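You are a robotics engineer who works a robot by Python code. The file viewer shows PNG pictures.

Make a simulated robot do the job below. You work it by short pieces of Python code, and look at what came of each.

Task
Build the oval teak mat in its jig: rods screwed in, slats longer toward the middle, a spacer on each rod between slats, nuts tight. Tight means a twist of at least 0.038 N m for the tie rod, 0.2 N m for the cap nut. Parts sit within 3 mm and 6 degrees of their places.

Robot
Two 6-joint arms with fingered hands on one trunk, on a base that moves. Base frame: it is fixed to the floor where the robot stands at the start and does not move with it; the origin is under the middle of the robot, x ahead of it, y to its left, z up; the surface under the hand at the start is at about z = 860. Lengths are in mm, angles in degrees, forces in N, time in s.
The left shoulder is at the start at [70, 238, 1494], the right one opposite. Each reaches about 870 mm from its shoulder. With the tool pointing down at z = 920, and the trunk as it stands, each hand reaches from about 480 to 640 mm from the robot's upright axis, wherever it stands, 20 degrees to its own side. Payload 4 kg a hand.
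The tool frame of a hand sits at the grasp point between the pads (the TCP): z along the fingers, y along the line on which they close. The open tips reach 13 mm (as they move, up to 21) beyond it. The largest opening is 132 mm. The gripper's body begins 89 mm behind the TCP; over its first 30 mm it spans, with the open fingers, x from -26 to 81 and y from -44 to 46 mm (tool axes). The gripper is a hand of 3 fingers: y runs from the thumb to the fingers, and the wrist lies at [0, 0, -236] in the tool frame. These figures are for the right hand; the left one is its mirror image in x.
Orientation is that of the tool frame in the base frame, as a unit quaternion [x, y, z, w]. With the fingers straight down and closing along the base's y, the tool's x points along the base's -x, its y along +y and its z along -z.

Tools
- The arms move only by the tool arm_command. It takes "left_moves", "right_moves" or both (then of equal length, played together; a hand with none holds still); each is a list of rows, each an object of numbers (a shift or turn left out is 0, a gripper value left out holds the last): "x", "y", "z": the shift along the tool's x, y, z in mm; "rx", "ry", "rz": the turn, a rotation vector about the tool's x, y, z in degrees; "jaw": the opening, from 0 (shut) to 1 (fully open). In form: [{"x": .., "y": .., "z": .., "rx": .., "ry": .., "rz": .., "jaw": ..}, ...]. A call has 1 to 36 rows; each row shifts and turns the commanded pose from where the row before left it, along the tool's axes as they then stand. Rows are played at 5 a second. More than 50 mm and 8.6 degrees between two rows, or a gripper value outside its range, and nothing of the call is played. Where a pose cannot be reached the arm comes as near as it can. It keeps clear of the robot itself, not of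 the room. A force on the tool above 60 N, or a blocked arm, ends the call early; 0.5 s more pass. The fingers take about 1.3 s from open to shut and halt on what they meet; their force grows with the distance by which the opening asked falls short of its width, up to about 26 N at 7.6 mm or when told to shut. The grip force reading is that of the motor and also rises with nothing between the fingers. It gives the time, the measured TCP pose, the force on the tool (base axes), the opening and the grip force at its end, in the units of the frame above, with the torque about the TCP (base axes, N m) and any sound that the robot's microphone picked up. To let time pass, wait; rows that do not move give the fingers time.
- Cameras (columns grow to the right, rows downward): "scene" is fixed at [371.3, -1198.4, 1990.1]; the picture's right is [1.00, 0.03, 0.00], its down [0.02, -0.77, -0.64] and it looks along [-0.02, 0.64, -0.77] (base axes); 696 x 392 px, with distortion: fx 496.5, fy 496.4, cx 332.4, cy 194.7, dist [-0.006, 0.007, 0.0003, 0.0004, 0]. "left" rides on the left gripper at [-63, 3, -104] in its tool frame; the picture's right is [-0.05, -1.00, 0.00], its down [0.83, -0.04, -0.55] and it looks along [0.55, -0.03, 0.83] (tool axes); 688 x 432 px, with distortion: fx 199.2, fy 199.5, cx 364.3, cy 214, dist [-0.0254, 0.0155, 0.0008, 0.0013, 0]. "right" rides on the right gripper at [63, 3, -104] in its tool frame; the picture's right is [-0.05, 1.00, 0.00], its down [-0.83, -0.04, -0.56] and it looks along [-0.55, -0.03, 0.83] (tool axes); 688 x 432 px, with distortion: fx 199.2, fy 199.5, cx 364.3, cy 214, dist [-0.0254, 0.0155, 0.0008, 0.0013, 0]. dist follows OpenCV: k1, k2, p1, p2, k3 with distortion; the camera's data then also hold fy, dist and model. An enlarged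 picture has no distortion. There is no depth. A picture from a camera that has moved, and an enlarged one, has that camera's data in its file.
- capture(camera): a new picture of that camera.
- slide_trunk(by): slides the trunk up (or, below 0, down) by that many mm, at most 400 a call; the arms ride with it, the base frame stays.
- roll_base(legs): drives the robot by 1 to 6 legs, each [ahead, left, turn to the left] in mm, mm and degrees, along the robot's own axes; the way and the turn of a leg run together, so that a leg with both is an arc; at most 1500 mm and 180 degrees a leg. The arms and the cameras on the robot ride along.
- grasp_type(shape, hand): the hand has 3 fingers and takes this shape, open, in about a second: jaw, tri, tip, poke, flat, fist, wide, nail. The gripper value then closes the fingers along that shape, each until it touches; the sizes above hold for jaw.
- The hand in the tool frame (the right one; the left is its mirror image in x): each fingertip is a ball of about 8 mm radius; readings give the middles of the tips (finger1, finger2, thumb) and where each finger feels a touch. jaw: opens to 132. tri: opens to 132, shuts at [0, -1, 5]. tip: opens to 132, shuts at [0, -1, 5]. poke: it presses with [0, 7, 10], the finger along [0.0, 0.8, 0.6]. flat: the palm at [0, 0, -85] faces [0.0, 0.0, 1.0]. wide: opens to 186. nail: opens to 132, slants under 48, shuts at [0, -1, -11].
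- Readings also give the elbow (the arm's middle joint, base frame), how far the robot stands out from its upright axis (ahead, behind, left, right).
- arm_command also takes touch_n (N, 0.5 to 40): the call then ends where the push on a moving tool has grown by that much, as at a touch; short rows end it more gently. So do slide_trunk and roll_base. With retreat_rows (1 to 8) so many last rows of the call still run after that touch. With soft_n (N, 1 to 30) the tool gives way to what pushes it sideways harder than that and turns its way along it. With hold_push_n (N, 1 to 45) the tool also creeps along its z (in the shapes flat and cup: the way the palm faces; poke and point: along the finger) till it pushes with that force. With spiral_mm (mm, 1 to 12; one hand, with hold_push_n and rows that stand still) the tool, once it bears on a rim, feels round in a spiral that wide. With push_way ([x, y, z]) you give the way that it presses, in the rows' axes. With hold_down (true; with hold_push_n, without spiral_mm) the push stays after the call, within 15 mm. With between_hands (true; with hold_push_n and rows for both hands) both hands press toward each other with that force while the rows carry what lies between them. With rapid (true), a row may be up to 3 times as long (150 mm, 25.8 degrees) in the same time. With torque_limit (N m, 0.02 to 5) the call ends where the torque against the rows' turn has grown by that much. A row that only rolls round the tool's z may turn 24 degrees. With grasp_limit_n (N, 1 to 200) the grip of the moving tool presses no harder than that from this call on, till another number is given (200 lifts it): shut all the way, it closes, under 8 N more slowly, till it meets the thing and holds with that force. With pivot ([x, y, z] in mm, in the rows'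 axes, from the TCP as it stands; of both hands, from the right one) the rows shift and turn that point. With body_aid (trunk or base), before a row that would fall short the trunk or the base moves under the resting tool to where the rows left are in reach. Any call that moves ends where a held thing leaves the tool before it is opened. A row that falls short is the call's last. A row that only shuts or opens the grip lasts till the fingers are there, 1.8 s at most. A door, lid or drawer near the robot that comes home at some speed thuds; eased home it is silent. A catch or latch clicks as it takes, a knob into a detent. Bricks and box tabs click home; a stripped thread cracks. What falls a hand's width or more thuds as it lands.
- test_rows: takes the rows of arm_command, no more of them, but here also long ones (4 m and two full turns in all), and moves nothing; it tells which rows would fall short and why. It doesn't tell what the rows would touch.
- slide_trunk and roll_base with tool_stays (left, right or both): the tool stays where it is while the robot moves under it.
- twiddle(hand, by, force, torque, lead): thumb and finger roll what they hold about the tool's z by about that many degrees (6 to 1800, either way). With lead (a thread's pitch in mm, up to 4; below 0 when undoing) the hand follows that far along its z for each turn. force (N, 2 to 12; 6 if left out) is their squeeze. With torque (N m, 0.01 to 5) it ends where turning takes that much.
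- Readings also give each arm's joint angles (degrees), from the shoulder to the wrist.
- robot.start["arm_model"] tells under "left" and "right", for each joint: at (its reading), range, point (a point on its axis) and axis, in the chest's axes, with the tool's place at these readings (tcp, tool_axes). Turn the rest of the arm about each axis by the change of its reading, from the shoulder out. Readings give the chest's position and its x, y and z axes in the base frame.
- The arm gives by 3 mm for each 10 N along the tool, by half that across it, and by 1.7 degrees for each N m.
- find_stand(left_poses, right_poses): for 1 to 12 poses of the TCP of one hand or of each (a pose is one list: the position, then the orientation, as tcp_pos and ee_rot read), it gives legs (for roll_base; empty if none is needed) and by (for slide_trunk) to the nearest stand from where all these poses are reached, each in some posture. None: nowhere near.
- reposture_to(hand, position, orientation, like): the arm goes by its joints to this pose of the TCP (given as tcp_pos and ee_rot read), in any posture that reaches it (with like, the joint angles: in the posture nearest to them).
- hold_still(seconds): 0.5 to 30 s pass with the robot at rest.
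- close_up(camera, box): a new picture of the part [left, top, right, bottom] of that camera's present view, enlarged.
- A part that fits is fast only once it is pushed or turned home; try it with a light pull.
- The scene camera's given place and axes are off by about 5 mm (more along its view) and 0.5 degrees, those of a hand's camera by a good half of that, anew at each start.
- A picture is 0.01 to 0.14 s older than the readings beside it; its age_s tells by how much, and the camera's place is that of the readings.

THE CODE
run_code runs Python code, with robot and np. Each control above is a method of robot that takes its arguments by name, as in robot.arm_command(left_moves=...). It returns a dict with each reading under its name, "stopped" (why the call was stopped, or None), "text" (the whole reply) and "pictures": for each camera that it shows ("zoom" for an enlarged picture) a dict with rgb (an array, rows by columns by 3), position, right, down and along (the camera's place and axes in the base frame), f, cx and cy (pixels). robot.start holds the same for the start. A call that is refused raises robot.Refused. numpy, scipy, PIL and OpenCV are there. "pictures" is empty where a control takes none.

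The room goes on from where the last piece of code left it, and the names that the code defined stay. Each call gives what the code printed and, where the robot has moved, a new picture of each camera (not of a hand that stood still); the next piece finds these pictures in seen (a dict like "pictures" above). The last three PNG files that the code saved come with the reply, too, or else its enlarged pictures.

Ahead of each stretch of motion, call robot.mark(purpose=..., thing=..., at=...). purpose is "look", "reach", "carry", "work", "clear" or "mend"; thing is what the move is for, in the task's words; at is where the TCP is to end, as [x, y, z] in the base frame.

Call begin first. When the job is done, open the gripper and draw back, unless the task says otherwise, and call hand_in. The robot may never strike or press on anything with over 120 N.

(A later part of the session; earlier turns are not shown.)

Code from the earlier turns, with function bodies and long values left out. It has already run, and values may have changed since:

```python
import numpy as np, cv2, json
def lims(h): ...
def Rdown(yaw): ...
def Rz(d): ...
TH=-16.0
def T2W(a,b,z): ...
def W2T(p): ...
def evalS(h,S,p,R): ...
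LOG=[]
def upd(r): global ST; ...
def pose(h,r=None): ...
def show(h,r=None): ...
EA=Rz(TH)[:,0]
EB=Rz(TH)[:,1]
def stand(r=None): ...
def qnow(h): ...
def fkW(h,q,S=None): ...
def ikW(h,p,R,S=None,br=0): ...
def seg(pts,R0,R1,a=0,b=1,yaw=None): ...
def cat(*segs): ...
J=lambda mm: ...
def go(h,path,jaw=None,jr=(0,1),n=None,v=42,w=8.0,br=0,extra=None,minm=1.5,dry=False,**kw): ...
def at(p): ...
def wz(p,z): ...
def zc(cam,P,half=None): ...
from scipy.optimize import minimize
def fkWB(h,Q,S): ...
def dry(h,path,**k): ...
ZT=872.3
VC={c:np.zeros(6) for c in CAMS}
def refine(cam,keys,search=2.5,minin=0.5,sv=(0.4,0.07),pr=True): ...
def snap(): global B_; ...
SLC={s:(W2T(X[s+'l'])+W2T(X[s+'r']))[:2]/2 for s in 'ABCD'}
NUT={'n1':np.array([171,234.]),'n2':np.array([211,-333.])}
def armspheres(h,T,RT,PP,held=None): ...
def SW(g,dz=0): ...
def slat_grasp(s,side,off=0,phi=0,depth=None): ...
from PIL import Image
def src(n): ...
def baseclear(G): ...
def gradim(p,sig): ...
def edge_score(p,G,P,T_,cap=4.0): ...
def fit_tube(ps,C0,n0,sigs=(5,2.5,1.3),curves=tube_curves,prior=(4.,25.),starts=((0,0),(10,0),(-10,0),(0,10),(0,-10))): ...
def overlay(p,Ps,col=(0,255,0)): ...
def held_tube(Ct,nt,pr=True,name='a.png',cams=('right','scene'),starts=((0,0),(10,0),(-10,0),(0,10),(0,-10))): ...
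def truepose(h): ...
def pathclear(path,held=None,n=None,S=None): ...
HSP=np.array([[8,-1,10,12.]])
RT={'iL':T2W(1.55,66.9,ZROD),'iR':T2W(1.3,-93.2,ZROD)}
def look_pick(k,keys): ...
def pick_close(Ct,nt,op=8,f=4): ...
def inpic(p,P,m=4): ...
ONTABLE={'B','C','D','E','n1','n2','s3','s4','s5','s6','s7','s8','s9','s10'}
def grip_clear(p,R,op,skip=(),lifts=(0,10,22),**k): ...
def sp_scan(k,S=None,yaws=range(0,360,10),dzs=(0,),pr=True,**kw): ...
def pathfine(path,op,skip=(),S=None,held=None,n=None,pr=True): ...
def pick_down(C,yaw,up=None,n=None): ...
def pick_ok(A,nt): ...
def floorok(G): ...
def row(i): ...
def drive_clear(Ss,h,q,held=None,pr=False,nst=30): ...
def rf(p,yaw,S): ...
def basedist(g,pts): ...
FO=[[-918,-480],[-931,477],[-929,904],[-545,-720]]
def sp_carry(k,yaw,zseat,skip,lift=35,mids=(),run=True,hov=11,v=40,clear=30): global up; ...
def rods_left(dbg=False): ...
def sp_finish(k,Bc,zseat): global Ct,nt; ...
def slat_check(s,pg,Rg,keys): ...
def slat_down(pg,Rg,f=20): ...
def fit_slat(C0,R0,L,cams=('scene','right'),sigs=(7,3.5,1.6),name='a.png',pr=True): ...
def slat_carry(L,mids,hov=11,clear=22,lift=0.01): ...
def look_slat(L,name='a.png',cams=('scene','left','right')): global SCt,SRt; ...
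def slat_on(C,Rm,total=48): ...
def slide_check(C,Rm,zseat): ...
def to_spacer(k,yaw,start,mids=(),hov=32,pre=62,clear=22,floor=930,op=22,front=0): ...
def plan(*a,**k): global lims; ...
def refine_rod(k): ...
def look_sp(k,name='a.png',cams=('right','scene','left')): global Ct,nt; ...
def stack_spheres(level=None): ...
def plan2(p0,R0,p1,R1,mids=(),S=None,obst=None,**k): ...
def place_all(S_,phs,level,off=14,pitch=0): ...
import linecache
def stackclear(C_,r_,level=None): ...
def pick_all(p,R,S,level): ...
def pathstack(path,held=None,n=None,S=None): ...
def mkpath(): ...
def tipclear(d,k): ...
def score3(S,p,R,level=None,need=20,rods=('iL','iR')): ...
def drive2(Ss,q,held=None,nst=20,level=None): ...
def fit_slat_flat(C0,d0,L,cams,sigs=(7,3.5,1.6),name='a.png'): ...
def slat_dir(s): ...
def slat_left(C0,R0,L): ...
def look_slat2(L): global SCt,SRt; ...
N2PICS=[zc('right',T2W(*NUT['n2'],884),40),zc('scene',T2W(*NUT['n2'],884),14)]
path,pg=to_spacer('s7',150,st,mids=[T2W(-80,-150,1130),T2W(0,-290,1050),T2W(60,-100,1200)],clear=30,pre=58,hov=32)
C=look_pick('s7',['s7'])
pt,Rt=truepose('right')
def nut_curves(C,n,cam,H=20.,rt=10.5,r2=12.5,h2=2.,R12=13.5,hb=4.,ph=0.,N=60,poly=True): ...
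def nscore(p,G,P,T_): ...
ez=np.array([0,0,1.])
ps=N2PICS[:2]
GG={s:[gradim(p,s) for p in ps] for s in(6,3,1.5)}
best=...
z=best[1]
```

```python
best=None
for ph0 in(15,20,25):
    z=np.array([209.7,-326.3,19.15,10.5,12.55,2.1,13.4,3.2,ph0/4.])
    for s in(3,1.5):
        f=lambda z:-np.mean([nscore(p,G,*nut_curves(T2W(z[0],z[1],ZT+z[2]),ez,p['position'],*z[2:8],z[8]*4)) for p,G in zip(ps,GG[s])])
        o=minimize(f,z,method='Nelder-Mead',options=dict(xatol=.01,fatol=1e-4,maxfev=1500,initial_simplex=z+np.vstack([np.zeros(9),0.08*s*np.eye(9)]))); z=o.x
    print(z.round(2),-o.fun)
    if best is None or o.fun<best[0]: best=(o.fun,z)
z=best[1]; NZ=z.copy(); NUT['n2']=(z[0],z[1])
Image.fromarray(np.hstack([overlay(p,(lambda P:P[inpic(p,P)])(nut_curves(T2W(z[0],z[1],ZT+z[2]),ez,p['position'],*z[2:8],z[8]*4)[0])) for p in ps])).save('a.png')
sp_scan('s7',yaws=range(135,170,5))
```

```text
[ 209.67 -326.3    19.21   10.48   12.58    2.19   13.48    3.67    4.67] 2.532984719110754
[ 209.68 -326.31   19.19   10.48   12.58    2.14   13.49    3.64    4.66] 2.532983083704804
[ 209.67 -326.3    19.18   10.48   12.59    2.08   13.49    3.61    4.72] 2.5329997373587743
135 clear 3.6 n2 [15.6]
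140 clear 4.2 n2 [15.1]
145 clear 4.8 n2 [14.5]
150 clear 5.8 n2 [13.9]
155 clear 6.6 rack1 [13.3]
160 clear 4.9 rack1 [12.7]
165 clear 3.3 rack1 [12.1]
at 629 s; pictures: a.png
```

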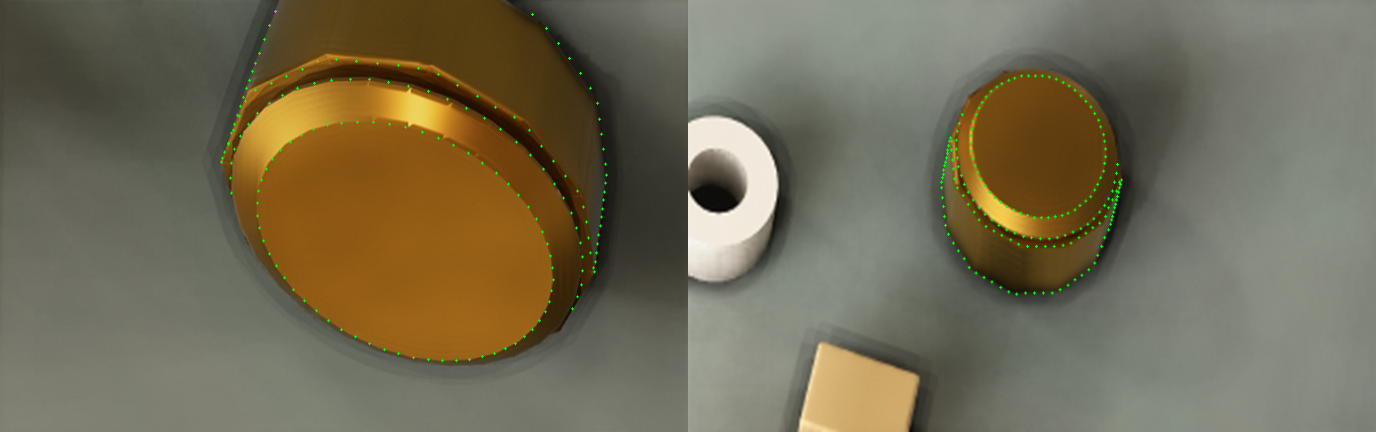

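```python
Ct,nt,A=pick_down(C+[0,0,0.3],152)
if pick_ok(A,nt):
    Ct,nt=pick_close(np.array([5.5,0.2,3.8]),np.array([-0.365,0.175,-0.914])); ONTABLE.discard('s7')
    path=sp_carry('iR',205,1124.7,(),lift=34,mids=[T2W(100,-230,1100),T2W(0,-280,1100)],clear=32); pathstack(path,HSP)
```

```text
right 6 rows; min margin 12.8 at 0 [-43.  56.  99.  20. -52.  28.] max joint step 2.2 end [-38.  49.  93.  17. -50.  20.]
right t 630.4 stop: None p [ 462.  -704.9  888.3] T [ 165.3 -347.8  888.3] z [ 0.401 -0.047 -0.915] x [-0.817  0.433 -0.381] 
   F [0.0, -1.9, 3.9] M [-0.09, 0.04, 0.03] open 21.4 grip 0.0 tips [[12.4, 19.1, 5.0], [-12.0, 19.1, 5.9], [0.2, -20.0, 4.7]] q [-38.5, 48.8, 0.0, 93.8, 16.7, -50.5, 20.5]
    {'left_mean force': [0.46, 0.29, -0.09], 'right_mean force': [-0.61, -0.27, 4.65], 'right_touch': [None, None, [4.5, -22.1, 13.3]], "right joints allow a turn about the tool's z of": [150.0, -190.0]}
top [ 162.43 -344.92  883.59] n [-0.002 -0.002  1.   ] sc 3.21 tool [5.87 0.73 4.21] [-0.38   0.132 -0.916] tilt 0.2
grip point in tool [6.44 0.54 5.58] off [0.44 0.54 0.98] high by 0.99 F [-0.61, -0.27, 4.65]
right t 631.8 stop: None p [ 462.9 -702.4  888.7] T [ 165.5 -345.2  888.7] z [ 0.403 -0.046 -0.914] x [-0.816  0.435 -0.382] 
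   F [0.0, 0.0, 1.4] M [0.02, 0.0, 0.01] open 13.6 grip 3.8 tips [[12.3, 13.2, 4.2], [-11.5, 10.1, 4.1], [0.1, -15.9, 2.8]] q [-38.5, 48.7, 0.0, 93.7, 16.7, -50.2, 20.5]
    {'left_mean force': [-0.02, -0.04, 0.1], 'right_mean force': [-0.67, -1.6, 3.33], 'right_touch': [[11.0, 9.2, 7.6], None, [2.7, -10.2, 4.1]], "right joints allow a turn about the tool's z of": [150.0, -190.0]}
top [ 163.84 -343.94  883.61] n [-0.014  0.037  0.999] sc 2.59 tool [ 4.04 -0.26  3.93] [-0.358  0.172 -0.918] tilt 2.3
  tip height over top -0.9  from axis 15.8
  tip height over top 7.2  from axis 17.2
  tip height over top -0.2  from axis 16.2
up [-0.383  0.155 -0.911] off 1.8 deg
   plan len 457 rot 67 floor 31.0 back 95 obst 30.7 zmax 1227 m 4.0 cost 11.1
right 14 rows; min margin 4.0 at 8 [-19.  74. 136.  38. -99.   7.] max joint step 8.9 end [   4.   53.  132.   44. -100.  -24.]
rod clear [228. 221. 194. 171. 156. 129. 103.  79.  59.  54.  42.  30.   7.  -0.]
tcp [[165, -345, 905], [153, -325, 973], [124, -290, 1042], [98, -244, 1104], [72, -203, 1171], [39, -157, 1224], [10, -103, 1221]]
rack1:9 rack1:11 rack1:25 rack1:42 rack1:59 rack1:77 D:86 stack:85 stack:78 stack:74 stack:69 stack:63 stack:59 stack:50 stack:42 stack:36 stack:35 stack:40 stack:45 stack:51 stack:58 stack:66 stack:75 stack:81 stack:84 stack:85 stack:84 stack:82 stack:80 stack:79
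every row is in reach
right 20 rows; min margin 12.4 at 0 [   4.   53.  132.   44. -100.  -24.] max joint step 0.7 end [ -5.  43. 127.  32. -93. -32.]
stack clear [124. 117.  99.  84.  69.  55.  37.  34.  44.  68.  79.  77.  72.  69.]
at 632 s; pictures: scene, right, a.png
```

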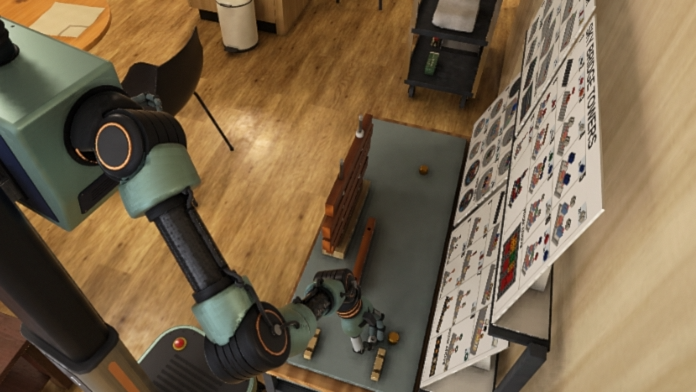

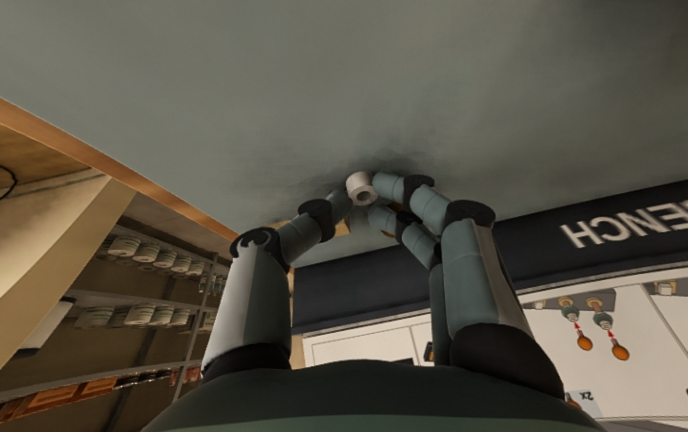

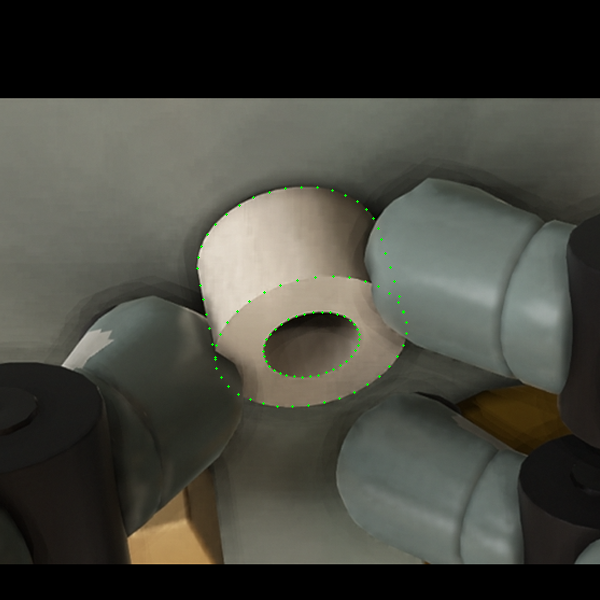

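```python
go('right',path,v=32,extra=[{}])
KS=['Dr','Dl']; KH=['Dr','Dl']
Bc=look_sp('iR')
```

```text
right 18 rows; min margin 4.0 at 11 [-18.  74. 136.  39. -99.   6.] max joint step 7.1 end [   4.   53.  132.   44. -100.  -24.]
right t 636.0 stop: None p [ 377.5 -415.1 1217.2] T [   4.2  -92.5 1217.2] z [ 0.272  0.319 -0.908] x [-0.833 -0.395 -0.388] 
   F [0.3, 0.0, -0.4] M [-0.03, 0.01, 0.04] open 12.9 grip 3.0 tips [[11.5, 14.6, 4.7], [-11.6, 11.9, 3.8], [-0.1, -15.7, 4.1]] q [3.8, 54.0, 0.0, 132.7, 45.3, -99.4, -23.6]
    {'right_touch': [[9.2, 8.1, 4.1], None, [3.0, -8.9, 3.8]], "right joints allow a turn about the tool's z of": [190.0, -140.0]}
   err [ 0.8 -0.6 -0.6] [ 0.44 -0.09  0.46]
right [('Dr', [-1.7, -0.4])] -> [-0.21  0.51  0.28 -0.12  0.   -0.08] res 0.3
left cam turn [0.019 0.142 0.125] sc 3.08
hand camera vs rod [0.41 0.39] sc 2.30
top [   1.81  -93.19 1210.92] n [-0.019 -0.01   1.   ] sc 1.88 tool [3.92 0.06 4.55] [-0.368  0.163 -0.915] tilt 1.2
bottom - rod top [ 0.59 -0.02  9.33]
at 636 s; pictures: scene, right, a.png
```

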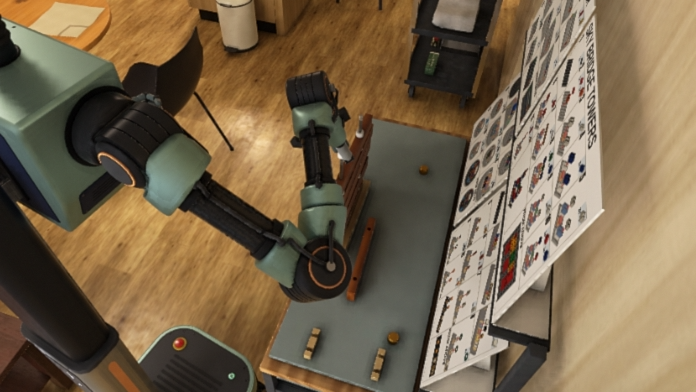

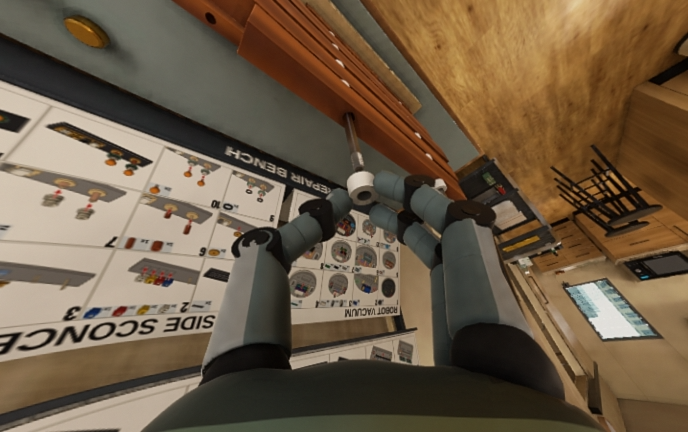

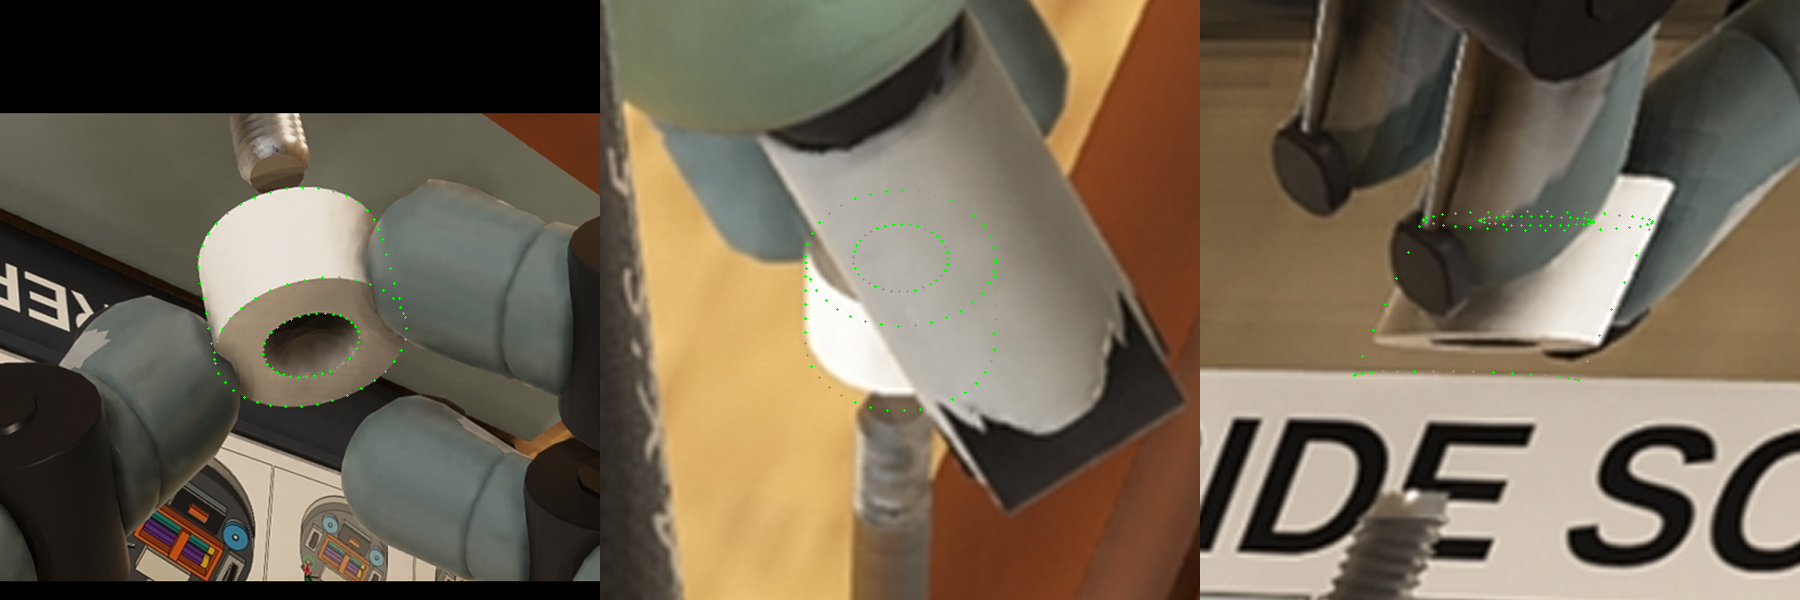

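```python
def look_sp2(k,name='a.png',cams=('right','scene','left'),lifts=(0,1.5,3)):
    global Ct,nt
    snap(); refine('scene',KS,pr=False); refine('right',KH,pr=False); rods_left(); z=refine_rod(k); VC['right'][0]+=z[0]
    pt,Rt=truepose('right'); C0=pt+Rt@Ct; ps=[zc(c,C0) for c in cams]; ray=ps[0]['position']-C0; ray/=ray[2]
    o=max((fit_tube(ps,C0+ray*l,Rt@nt,starts=((0,0),),sigs=(3.5,2,1.3)) for l in lifts),key=lambda a:a[2])
    Ct,nt,C,n_=held_tube(Rt.T@(o[0]-pt),Rt.T@o[1],starts=((0,0),),name=name,cams=cams); Bc=C-12*n_; e=Rz(-TH)@(Bc-RT[k]); print('bottom - rod top',e.round(2)); return Bc
look_sp_old=look_sp; look_sp=look_sp2
Bc=look_sp('iR')
```

```text
left cam turn [0.019 0.143 0.125] sc 3.06
hand camera vs rod [0.41 0.42] sc 2.32
top [   1.77  -93.21 1210.97] n [-0.019 -0.01   1.   ] sc 1.88 tool [3.94 0.07 4.49] [-0.368  0.163 -0.915] tilt 1.2
bottom - rod top [ 0.55 -0.05  9.37]
at 636 s; pictures: a.png
```

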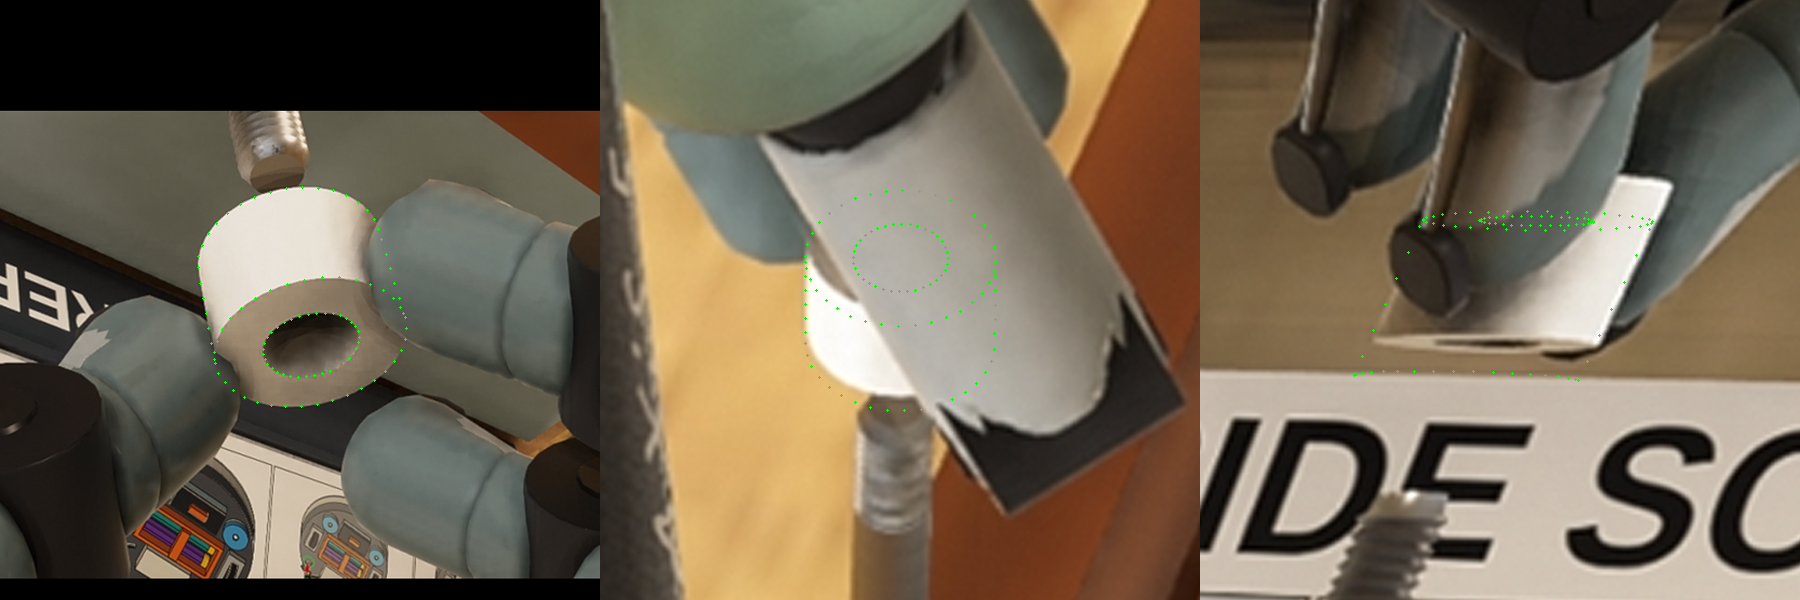

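```python
gap=sp_finish('iR',Bc+[0,0,2.3],1124.7)
```

```text
right t 637.2 stop: None p [ 375.5 -415.  1210.1] T [   2.2  -93.  1210.1] z [ 0.271  0.317 -0.909] x [-0.834 -0.394 -0.386] 
   F [-0.2, 0.2, -0.5] M [0.02, 0.02, -0.08] open 12.9 grip 3.2 tips [[11.5, 14.6, 4.7], [-11.6, 11.9, 3.8], [-0.1, -15.7, 4.1]] q [2.4, 53.2, 0.0, 132.6, 43.9, -98.6, -24.0]
    {'right_touch': [[9.2, 7.4, 4.4], None, [2.8, -8.6, 5.0]], "right joints allow a turn about the tool's z of": [190.0, -140.0]}
left cam turn [0.056 0.223 0.181] sc 3.03
hand camera vs rod [-0.05 -0.17] sc 1.92
top [   0.06  -94.8  1204.86] n [-0.003 -0.009  1.   ] sc 1.88 tool [4.41 0.09 3.47] [-0.379  0.153 -0.913] tilt 0.5
bottom - rod top [-1.35 -1.65  3.26]
right t 638.6 stop: None p [ 377.4 -415.9 1194.4] T [   4.3  -93.3 1194.4] z [ 0.273  0.317 -0.908] x [-0.834 -0.393 -0.388] 
   F [0.1, 0.1, 0.1] M [0.0, -0.05, 0.0] open 12.9 grip 2.9 tips [[11.5, 14.6, 4.7], [-11.6, 11.9, 3.8], [-0.1, -15.7, 4.1]] q [0.4, 51.5, 0.0, 131.6, 41.3, -97.0, -25.5]
    {'right_touch': [[8.9, 8.2, 4.7], None, [2.9, -9.2, 3.5]], "right joints allow a turn about the tool's z of": [190.0, -140.0]}
left cam turn [0.051 0.228 0.161] sc 3.07
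hand camera vs rod [-0.31  0.15] sc 2.36
top [   1.41  -93.83 1189.6 ] n [-0.014 -0.007  1.   ] sc 2.08 tool [4.29 0.1  3.72] [-0.373  0.162 -0.914] tilt 0.9
bottom - rod top [  0.13  -0.71 -12.  ]
True
right 20 rows; min margin 13.1 at 0 [  0.  52. 131.  42. -97. -26.] max joint step 0.5 end [ -5.  44. 127.  33. -92. -31.]
right t 640.6 stop: None p [ 377.6 -415.9 1141.9] T [   4.5  -93.3 1141.9] z [ 0.273  0.317 -0.908] x [-0.834 -0.393 -0.388] 
   F [0.5, 0.4, -0.2] M [-0.02, 0.0, 0.01] open 12.9 grip 3.4 tips [[11.5, 14.6, 4.7], [-11.6, 11.9, 3.8], [-0.1, -15.7, 4.1]] q [-5.0, 43.9, 0.0, 128.0, 32.5, -92.3, -31.3]
    {'right_touch': [[8.6, 8.0, 4.7], None, [3.0, -8.9, 3.8]], "right joints allow a turn about the tool's z of": [200.0, -140.0]}
right no features
left cam turn [0.073 0.194 0.197] sc 3.00
top [   0.52  -93.66 1137.45] n [-0.013 -0.012  1.   ] sc 2.36 tool [4.13 0.08 4.11] [-0.371  0.158 -0.915] tilt 1.0
above seat 0.8
at 641 s; pictures: scene, right, a.png
```

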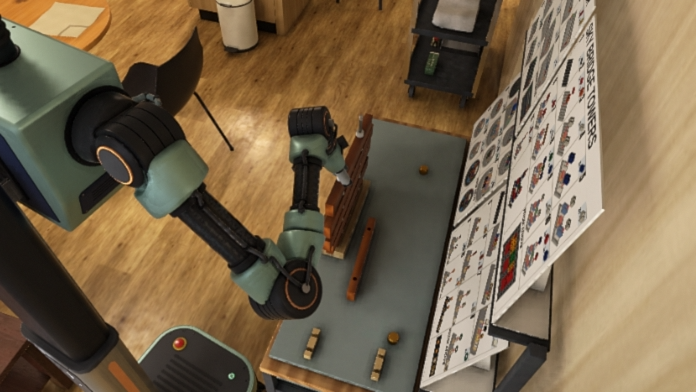

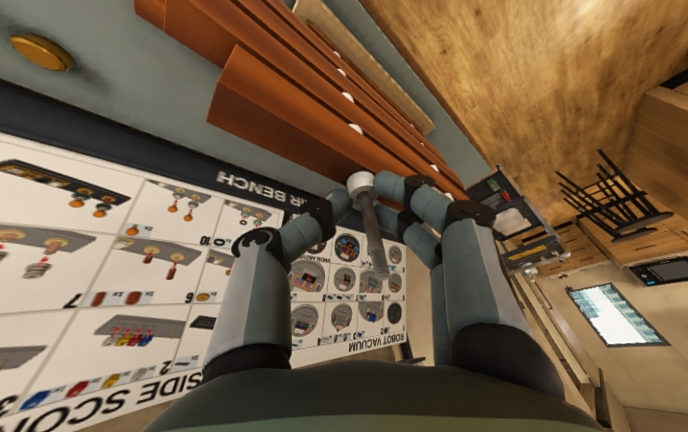

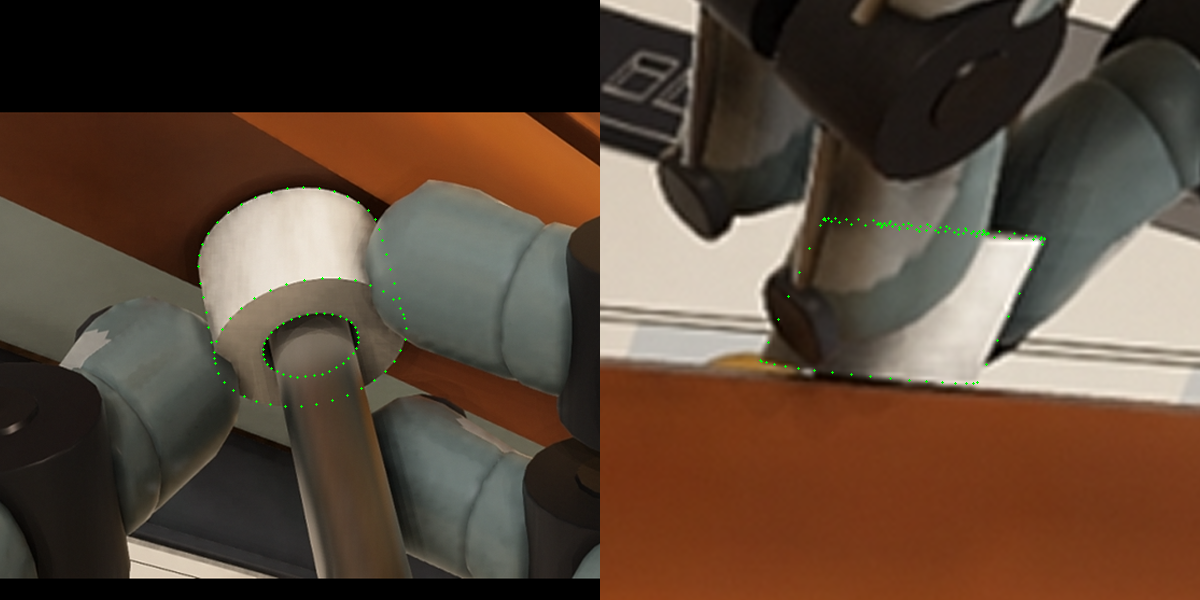

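```python
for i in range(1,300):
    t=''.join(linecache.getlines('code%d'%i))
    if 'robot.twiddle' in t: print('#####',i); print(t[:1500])
for i,l in enumerate(LOG):
    if 'roll' in l.get('text','') and ('stroke' in l['text'] or 'rolled' in l['text']): print(i,l['clock'],l['text'][:700]); print()
for n in('roll_rows','orbit_rows','back_rows','wrench2'): print(src(n))
```

```text
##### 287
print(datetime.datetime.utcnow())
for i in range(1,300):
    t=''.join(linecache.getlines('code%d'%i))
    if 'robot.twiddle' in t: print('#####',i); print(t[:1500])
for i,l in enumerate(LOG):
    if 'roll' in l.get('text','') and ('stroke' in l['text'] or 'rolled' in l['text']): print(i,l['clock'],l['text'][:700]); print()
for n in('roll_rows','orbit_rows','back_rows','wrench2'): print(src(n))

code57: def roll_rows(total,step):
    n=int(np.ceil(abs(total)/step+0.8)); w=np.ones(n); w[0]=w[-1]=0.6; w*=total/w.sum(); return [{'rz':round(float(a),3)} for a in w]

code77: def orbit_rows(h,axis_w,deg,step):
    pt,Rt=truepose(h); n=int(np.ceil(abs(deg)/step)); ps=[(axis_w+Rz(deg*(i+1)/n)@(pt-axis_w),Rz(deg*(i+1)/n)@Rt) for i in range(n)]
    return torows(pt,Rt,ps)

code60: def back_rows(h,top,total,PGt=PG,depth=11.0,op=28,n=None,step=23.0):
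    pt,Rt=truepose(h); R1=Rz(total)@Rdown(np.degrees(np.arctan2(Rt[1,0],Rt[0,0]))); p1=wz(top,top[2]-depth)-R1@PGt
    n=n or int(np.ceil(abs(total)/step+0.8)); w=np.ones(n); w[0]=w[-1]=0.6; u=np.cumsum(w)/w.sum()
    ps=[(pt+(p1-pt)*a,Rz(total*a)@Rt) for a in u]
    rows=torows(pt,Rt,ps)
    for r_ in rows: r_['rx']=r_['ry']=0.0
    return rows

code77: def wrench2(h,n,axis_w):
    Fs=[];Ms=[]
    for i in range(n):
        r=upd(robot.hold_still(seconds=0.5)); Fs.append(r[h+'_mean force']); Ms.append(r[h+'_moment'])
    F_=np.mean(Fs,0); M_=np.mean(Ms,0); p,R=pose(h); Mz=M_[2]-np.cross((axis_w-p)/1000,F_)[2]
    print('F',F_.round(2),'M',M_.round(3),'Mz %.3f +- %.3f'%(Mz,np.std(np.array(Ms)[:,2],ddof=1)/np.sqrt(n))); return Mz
at 641 s; pictures: none, as the robot has not moved
```

```python
def vscore(S,P,zs,rods=(),level=5,need=20,yaw=None):
    out=None
    for z in zs:
        q,m=evalS('right',S,wz(P,z),Rdown(74 if yaw is None else yaw))[0]
        L=lims('right'); mm=np.minimum(q-L[:,0],L[:,1]-q)[:,:5].min(1) if False else m
        out=mm if out is None else np.minimum(out,mm)
    return out
print(src('evalS')); print(src('ikB')); print(lims('right')); print(src('armspheres')); print(src('handpts'))
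```

```text
code13: def evalS(h,S,p,R):
    """S: N x 4 (x,y,heading,trunk dz) world; returns Q, margin"""
    S=np.atleast_2d(np.asarray(S,float)); Rb=rodrB([0,0,1],np.radians(-S[:,2]))
    P=np.einsum('nij,nj->ni',Rb,np.asarray(p,float)-np.c_[S[:,0],S[:,1],S[:,3]])-CH0
    return ikB(h,P,Rb@R)

code95: def ikB(h,P,RT):
    out=_ikB(h,P,RT); return [(q,np.minimum(np.minimum(m,q[:,1]-j2min(q[:,0])),np.where(m<-90,-99,(82-q[:,1])/2))) for q,m in out]

[[ -66.  170.]
 [ -23.  147.]
 [   2.  144.]
 [-164.  164.]
 [-115.  115.]
 [-172.  172.]]
code96: def armspheres(h,T,RT,PP,held=None):
    hp=handpts(h); hp=hp if held is None else np.vstack([hp,held])
    C=T[:,None]+np.einsum('nij,kj->nki',RT,hp[:,:3]); r=hp[:,3]
    W=PP[:,4]; fa=PP[:,3]-W; fa/=np.linalg.norm(fa,axis=1,keepdims=True); ax=np.cross(fa,RT[:,:,2]); ax/=np.linalg.norm(ax,axis=1,keepdims=True)+1e-9
    C2=np.stack([W+18*ax,W-18*ax,W+60*fa,W+110*fa,W+160*fa,W+215*fa,(PP[:,3]+PP[:,2])/2,PP[:,2],PP[:,2]*0.67+PP[:,1]*0.33,PP[:,2]*0.33+PP[:,1]*0.67],1)
    return np.concatenate([C,C2],1),np.r_[r,[38,38,44,36,36,44,50,58,50,50]]

code96: def handpts(h):
    s=1 if h=='right' else -1
    return np.array([[0,0,2,12],[12,36,-15,14],[-12,36,-15,14],[0,-36,-15,12],[12,48,-42,14],[-12,48,-42,14],[0,-48,-42,14],[12,40,-70,13],[-12,40,-70,13],[0,-40,-70,13],
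       [0,21,-110,27],[0,-21,-110,27],[s*67,3,-108,19],[s*45,0,-108,13],[-s*34,0,-107,13],[0,0,-145,32],[0,0,-175,32],[0,0,-200,32]],float)
at 641 s; pictures: none, as the robot has not moved
```

```python
def vert_m(G,P,zs,dz=-2.5,obst=False,tilt=None,yaws=None):
    S=SW(G,dz); out=np.full(len(S),99.)
    for z in zs:
        best=np.full(len(S),-99.)
        for y in (yaws or (0,120,240)):
            R=Rdown(y) if tilt is None else tilt(y)
            m=score3(S,wz(P,z),R,level=5)[0] if obst else evalS('right',S,wz(P,z),R)[0][1]
            best=np.maximum(best,m)
        out=np.minimum(out,best)
    return out
GA_=np.array([[a,b,p] for a in range(-700,-339,20) for b in range(-620,701,20) for p in range(-30,121,5)],float)
ok=(baseclear(GA_)>25)&floorok(GA_); GA_=GA_[ok]; print(len(GA_))
MV={k:vert_m(GA_,RT[k],(1192,1216)) for k in('iL','iR')}
for k in MV: print(k,(MV[k]>4).sum(),MV[k].max())
kk=(MV['iL']>3)|(MV['iR']>3); G2=GA_[kk]; MV={k:v[kk] for k,v in MV.items()}
MN={}
for n_ in('n1','n2'):
    MN[n_]=np.array([vert_m(G2,T2W(*NUT[n_],0),(888,920),dz=dz,obst=True,yaws=(0,90,180,270)) for dz in(-2.5,-80,-160)])
for n_ in MN:
    for k in MV:
        for j,nm in((slice(0,1),'top'),(slice(0,3),'any')):
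            s=np.minimum(MN[n_][j].max(0),MV[k]); i=np.argsort(-s)[:5]; print(n_,k,nm,[(G2[a].astype(int).tolist(),float(s[a].round(1))) for a in i])
```

```text
26366
iL 764 10.64842142661881
iR 835 10.685641866730553
n1 iL top [([-360, 520, -5], 7.4), ([-340, 640, -10], 7.1), ([-440, 380, 10], 6.9), ([-340, 620, -10], 6.7), ([-380, 460, 0], 6.6)]
n1 iL any [([-440, 700, 0], 8.4), ([-340, 660, -10], 8.1), ([-340, 680, -10], 8.1), ([-440, 680, 0], 8.0), ([-440, 620, 0], 7.9)]
n1 iR top [([-340, 680, -5], 8.6), ([-340, 540, -10], 7.8), ([-340, 560, -10], 7.4), ([-380, 560, -5], 7.2), ([-360, 640, -5], 7.1)]
n1 iR any [([-360, 680, -5], 10.7), ([-420, 640, -5], 10.7), ([-380, 660, -5], 10.6), ([-460, 620, 0], 10.6), ([-340, 680, -10], 10.5)]
n2 iL top [([-500, -460, 65], 9.3), ([-440, -460, 60], 9.0), ([-480, -420, 55], 8.5), ([-500, -440, 60], 8.4), ([-460, -480, 65], 8.2)]
n2 iL any [([-540, -440, 65], 9.3), ([-500, -460, 65], 9.3), ([-520, -380, 50], 9.3), ([-560, -380, 55], 9.1), ([-600, -380, 60], 9.0)]
n2 iR top [([-500, -320, 70], 7.7), ([-500, -420, 80], 7.6), ([-500, -180, 55], 7.2), ([-540, -380, 75], 7.1), ([-540, -280, 65], 7.0)]
n2 iR any [([-580, -280, 65], 7.9), ([-580, -80, 45], 7.8), ([-500, -320, 70], 7.7), ([-500, -420, 80], 7.6), ([-540, -40, 40], 7.4)]
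at 641 s; pictures: none, as the robot has not moved
```

```python
fw=np.arange(300,761,20); rt=np.arange(-200,521,40)
print('   ',fw)
for r_ in rt:
    S_=np.array([[-f,r_,0,-2.5] for f in fw],float); m=np.min([np.max([evalS('right',S_,np.array([0,0,z]),Rdown(y))[0][1] for y in(0,120,240)],0) for z in(1192,1216)],0)
    print('%4d'%r_,' '.join('%3d'%a if a>-9 else '  .' for a in m))
g=np.r_[W2T(np.r_[stand()[:2],0])[:2]]
for psi in(60,65,70,74,78,82,86,90,94):
    G=np.array([[g[0],g[1],psi]]); print(psi,[vert_m(G,RT[k],(1192,1216)).round(1) for k in('iL','iR')],[vert_m(G,T2W(*NUT['n2'],0),(888,920),obst=True,yaws=(0,90,180,270),dz=dz).round(1) for dz in(-2.5,-80)],baseclear(G).round(),basedist(G[0],FO).round())
```

```text
[300 320 340 360 380 400 420 440 460 480 500 520 540 560 580 600 620 640 660 680 700 720 740 760]
-200   .   .   .   .   .   .   .   .   .   .   .   .   .   .   .   .   .   .   .   .   .   .   .   .
-160   .   .   .   .   .   .   .   .   .   .   .   .   .   .   .   .   .   .   .   .   .   .   .   .
-120   .   .   .   .   .   .   .   .   .   .   .   .   .   .   .   .   .   .   .   .   .   .   .   .
 -80   .   .   .   .   .   .   .   .   .   .   .   .   .   .   .   .  -8   .   .   .   .   .   .   .
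 -40   .   .   .   .   .   .   .   .   .   .   .   .   .   .   .   .  -8  -4   .   .   .   .   .   .
   0   .   .   .   .   .   .   .   .   .   .   .   .   .   .   .   .  -6  -2   0   .   .   .   .   .
  40   .   .   .   .   .   .   .   .   .   .   .   .   .   .   .  -6  -3  -1   2   .   .   .   .   .
  80   .   .   .   .   .   .   .   .   .   .   .   .   .   .  -8  -5  -2   1   4   4   .   .   .   .
 120   .   .   .   .   .   .   .   .   .   .   .   .   .   .   .  -7  -4   0   3   8   .   .   .   .
 160   .   .   .   .   .   .   .   .   .   .   .   .   .   .   .  -8  -5  -2   2   7   0   .   .   .
 200   .   .   .   .   .   .   .   .   .   .   .   .   .   .   .   .  -6  -3   1   6   3   .   .   .
 240   .   .   .   .   .   .   .   .   .   .   .   .   .   .   .   .  -6  -3   0   6   4   .   .   .
 280   .   .   .   .   .   .   .   .   .   .   .   .   .   .   .   .  -6  -2   1   6   3   .   .   .
 320   .   2  -6   .   .   .   .   .   .   .   .   .   .   .   .  -8  -5  -1   2   7   0   .   .   .
 360   .   .   .   7  -3   .   .   .   .   .   .   .   .   .   .  -7  -4   0   4   8   .   .   .   .
 400   .   .   .   .   3   2  -4   .   .   .   .   .   .   .  -7  -5  -1   1   6   3   .   .   .   .
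 440   .   .   .   .   .   3   4  -2  -6  -8   .   .  -8  -7  -5  -2   0   5   7   .   .   .   .   .
 480   .   .   .   .   .   .   5   3  -1  -4  -5  -6  -5  -4  -2   0   4   9   .   .   .   .   .   .
 520   .   .   .   .   .   .   2   7   1  -1  -2  -3  -2   0   1   4   9  -3   .   .   .   .   .   .
60 [array([7.4]), array([-17.4])] [array([19.1]), array([20.6])] [73.] [ 177.  758. 1144.   36.]
65 [array([4.3]), array([-20.1])] [array([20.6]), array([15.9])] [80.] [ 188.  753. 1143.   38.]
70 [array([-0.7]), array([-21.3])] [array([17.2]), array([9.9])] [88.] [ 202.  751. 1144.   39.]
74 [array([-3.9]), array([-20.4])] [array([14.1]), array([3.2])] [96.] [ 213.  751. 1147.   38.]
78 [array([-6.5]), array([-16.7])] [array([11.1]), array([-99.])] [105.] [ 222.  752. 1151.   36.]
82 [array([-8.3]), array([-8.7])] [array([8.1]), array([-99.])] [115.] [ 229.  755. 1157.   32.]
86 [array([-9.]), array([7.6])] [array([5.4]), array([-99.])] [125.] [ 234.  760. 1164.   27.]
90 [array([-8.3]), array([-99.])] [array([-31.3]), array([-99.])] [137.] [ 236.  766. 1172.   21.]
94 [array([-5.4]), array([-99.])] [array([-4.4]), array([-99.])] [134.] [ 236.  773. 1181.   14.]
at 641 s; pictures: none, as the robot has not moved
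```

```python
SB=stand(); print(W2T(np.r_[SB[:2],0]),SB[2]-TH)
for dpsi in(10.5,11,11.5,12,12.5,13):
    S_=SB+[0,0,dpsi,0]; print(dpsi,np.array(place_all(S_,(-11,-9,-7),5,off=13,pitch=1.2)),[tuple(map(float,pick_all(*slat_grasp('D',1,13,ph,11),S_,4))) for ph in(-12,-14,-16)])
SA=SB+[0,0,11.8,0]
pg,Rg=slat_grasp('D',1,13,-14,11); q_,m_=ikW('right',pg,Rg,SA); C_,r_=armspheres('right',*fkWB('right',q_[None],SA)); print(stackclear(C_[0],r_).round()); print(grip_clear(pg,Rg,27,('D',)))
qh,mh=ikW('right',pg+[0,0,52]+EA*22-EB*8,Rg,SA); Ph,Rh=fkW('right',qh,SB); print(W2T(Ph).round(),qh.round(),mh,drive_clear([SB,SA],'right',qh).round(),drive2([SB,SA],qh),drive2([SA,SA+[0,0,1.5,0]],qh))
p0,R0=pose('right'); yh=np.r_[R0[:2,1],0]; yh/=np.linalg.norm(yh); st=-R0[:,2]*30+np.r_[R0[:2,0],0]*22+yh*7; pa=p0+st
path=cat(seg([p0,pa],R0,R0),plan2(pa,R0,Ph,Rh,[T2W(30,-240,1150),T2W(80,-200,1150)],clear=30,floor=935)); ps=pathclear(path); pathfine(path,27); pathstack(path); dry('right',path)
```

```text
[-447.21603554 -464.04579252    0.        ] 78.2
10.5 [4.  2.6 1.1] [(17.0, 17.0, 54.0), (17.0, 19.0, 55.0), (17.1, 21.0, 57.0)]
11 [6.  4.5 2.9] [(16.6, 17.0, 54.0), (16.7, 19.0, 55.0), (16.8, 21.0, 57.0)]
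11.5 [8.1 6.6 5. ] [(16.3, 17.0, 54.0), (16.3, 19.0, 55.0), (16.4, 21.0, 57.0)]
12 [7.5 8.  7.2] [(15.9, 17.0, 54.0), (16.0, 19.0, 55.0), (16.1, 21.0, 57.0)]
12.5 [5.9 6.5 7.2] [(15.6, 17.0, 54.0), (15.7, 19.0, 55.0), (15.8, 21.0, 57.0)]
13 [4.2 4.8 5.6] [(15.2, 17.0, 54.0), (15.3, 19.0, 55.0), (15.5, 21.0, 57.0)]
[ 59.  93.  96.  26. 111. 112.  19. 111. 112.  34.  89.  48.  76.  80.  84.  72.  79.  85. 105.  73.  75.  95. 124. 157. 189. 224. 273. 340.]
(np.float64(11.012334534340713), 'jig')
[ 153. -278.  958.] [-21.  62.  77.  82. -68.  69.] 10.069406120788436 [ 76.  72.  33. 105.   1.] [76. 41.] [61. 33.]
   plan len 372 rot 153 floor 38.9 back 67 obst 30.1 zmax 1173 m 4.0 cost 19.2
right 23 rows; min margin 4.0 at 13 [-17.  74. 106.  76. -84.  44.] max joint step 10.8 end [-21.  62.  77.  82. -68.  69.]
rod clear [ -7.  19.  35.  36.  35.  37.  36.  37.  39.  49.  64.  58.  54.  61.  75.  94. 115. 138. 159. 179. 194. 196. 195.]
tcp [[-5, -101, 1152], [-30, -147, 1172], [-16, -176, 1172], [6, -189, 1166], [31, -197, 1154], [55, -205, 1134], [74, -216, 1105], [90, -230, 1070], [108, -244, 1035], [130, -260, 1001], [147, -274, 970], [153, -278, 958]]
stack:9 stack:25 stack:31 stack:33 stack:34 stack:36 stack:37 stack:32 stack:28 stack:24 stack:20 stack:18 stack:21 stack:29 stack:39 stack:49 stack:59 stack:60 stack:57 stack:58 stack:65 stack:76 stack:85 stack:92 D:84 D:74 D:66 D:59 D:55 D:54
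stack clear [ 14.  34.  38.  37.  34.  31.  29.  27.  28.  29.  35.  46.  59.  58.  57.  65.  79.  87.  97. 105. 110. 112. 113.]
every row is in reach
at 641 s; pictures: scene
```

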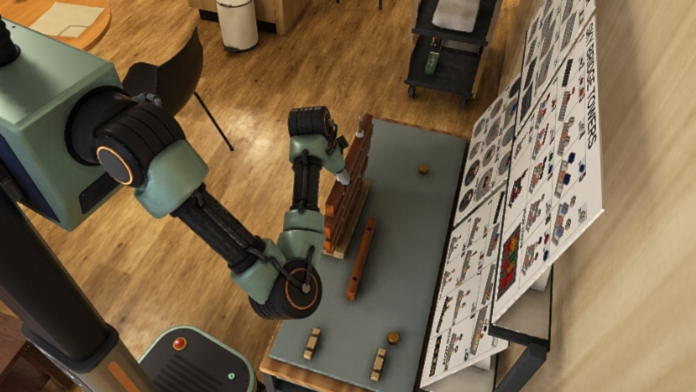

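```python
robot.mark(purpose='clear',thing='spacer',at=at(pose('right')[0]))
r=upd(robot.arm_command(right_moves=[{'jaw':J(25.5)}])); show('right'); print(tipclear(st,'iR')); assert min(tipclear(st,'iR'))>2.5
p0,R0=pose('right'); pa=p0+st
path=cat(seg([p0,pa],R0,R0),plan2(pa,R0,Ph,Rh,[T2W(30,-240,1150),T2W(80,-200,1150)],clear=33,floor=935)); pathfine(path,27); assert dry('right',path)
robot.mark(purpose='reach',thing='slat',at=at(pg))
r=go('right',path,v=32); assert r['stopped'] is None and pose('right')[0][2]>Ph[2]-4
print(drive2([stand(),SA+[0,0,1,0]],qnow('right')))
r=upd(robot.roll_base(legs=[[0,0,12.0]])); S=stand(); print(r['stopped'],r.get('cut short'),W2T(np.r_[S[:2],0]).round(1),S[2]-TH,S[3]); show('right')
snap(); refine('scene',KS,pr=False); refine('right',KH); pt,Rt=truepose('right'); print(W2T(pt))
print(np.array(place_all(S,(-13,-11,-9,-7),5,off=13,pitch=1.2)))
C,Rm=fit_slat_flat(T2W(*SLC['D'],912.3),slat_dir('D'),240,('right',),sigs=(4,2,1.5))
```

```text
right t 641.9 stop: None p [ 377.5 -415.9 1142. ] T [   4.4  -93.3 1142. ] z [ 0.273  0.317 -0.908] x [-0.834 -0.393 -0.388] 
   F [0.2, 0.1, -0.7] M [-0.03, -0.01, 0.01] open 25.0 grip 0.1 tips [[11.5, 19.4, 5.4], [-11.9, 20.9, 6.0], [-0.5, -22.0, 4.4]] q [-5.0, 43.9, 0.0, 128.1, 32.5, -92.3, -31.2]
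    {'left_mean force': [0.09, 0.31, -0.03], 'right_mean force': [0.05, 0.04, 0.2], "right joints allow a turn about the tool's z of": [200.0, -140.0]}
[7.5, 8.3, 10.7]
   plan len 384 rot 154 floor 40.3 back 67 obst 33.0 zmax 1175 m 4.5 cost 19.2
stack:10 stack:25 stack:33 stack:36 stack:37 stack:38 stack:40 stack:37 stack:31 stack:27 stack:23 stack:21 stack:24 stack:31 stack:40 stack:49 stack:58 stack:61 stack:63 stack:66 stack:71 stack:76 stack:81 stack:87 D:89 D:79 D:69 D:61 D:56 D:54
every row is in reach
right 23 rows; min margin 4.5 at 15 [-20.  73.  94.  88. -77.  41.] max joint step 9.9 end [-21.  62.  77.  82. -68.  69.]
right t 646.9 stop: None p [ 468.5 -634.9  957. ] T [ 152.2 -278.7  957. ] z [-0.224  0.102 -0.969] x [ 0.429  0.903 -0.004] 
   F [-0.1, -0.4, -0.1] M [0.01, 0.0, 0.0] open 24.9 grip 0.0 tips [[11.5, 19.4, 5.4], [-11.9, 21.5, 3.9], [-0.5, -22.0, 4.4]] q [-22.3, 62.4, 0.0, 78.5, 82.1, -67.3, 69.7]
    {"right joints allow a turn about the tool's z of": [100.0, -240.0]}
   err [-1.  -0.5 -0.6] [-0.17  0.3  -0.09]
[63. 31.]
None None [-447.5 -459.5    0. ] 89.9 -4.100000000000136
right t 648.3 stop: None p [ 453.1 -505.9  957.2] T [ 101.9 -159.   957.2] z [-0.238  0.052 -0.97 ] x [ 0.232  0.973 -0.005] 
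   F [0.4, 0.5, 1.0] M [0.0, -0.03, 0.0] open 24.9 grip 0.0 tips [[11.5, 19.4, 5.4], [-11.9, 21.5, 3.9], [-0.5, -22.0, 4.4]] q [-22.3, 62.5, 0.0, 78.6, 82.0, -67.2, 69.7]
right [('Dr', [-0.4, -0.2])] -> [ 0.27 -0.06  0.01  0.01  0.03 -0.  ] res 0.2
[ 101.82350296 -159.66191603  957.49053061]
[6.6 7.1 7.7 7.8]
('right',) [  78.62 -138.46  912.3 ] [-0.0443  0.999  -0.0005] sc 2.70
at 648 s; pictures: scene, right, left, a.png
```

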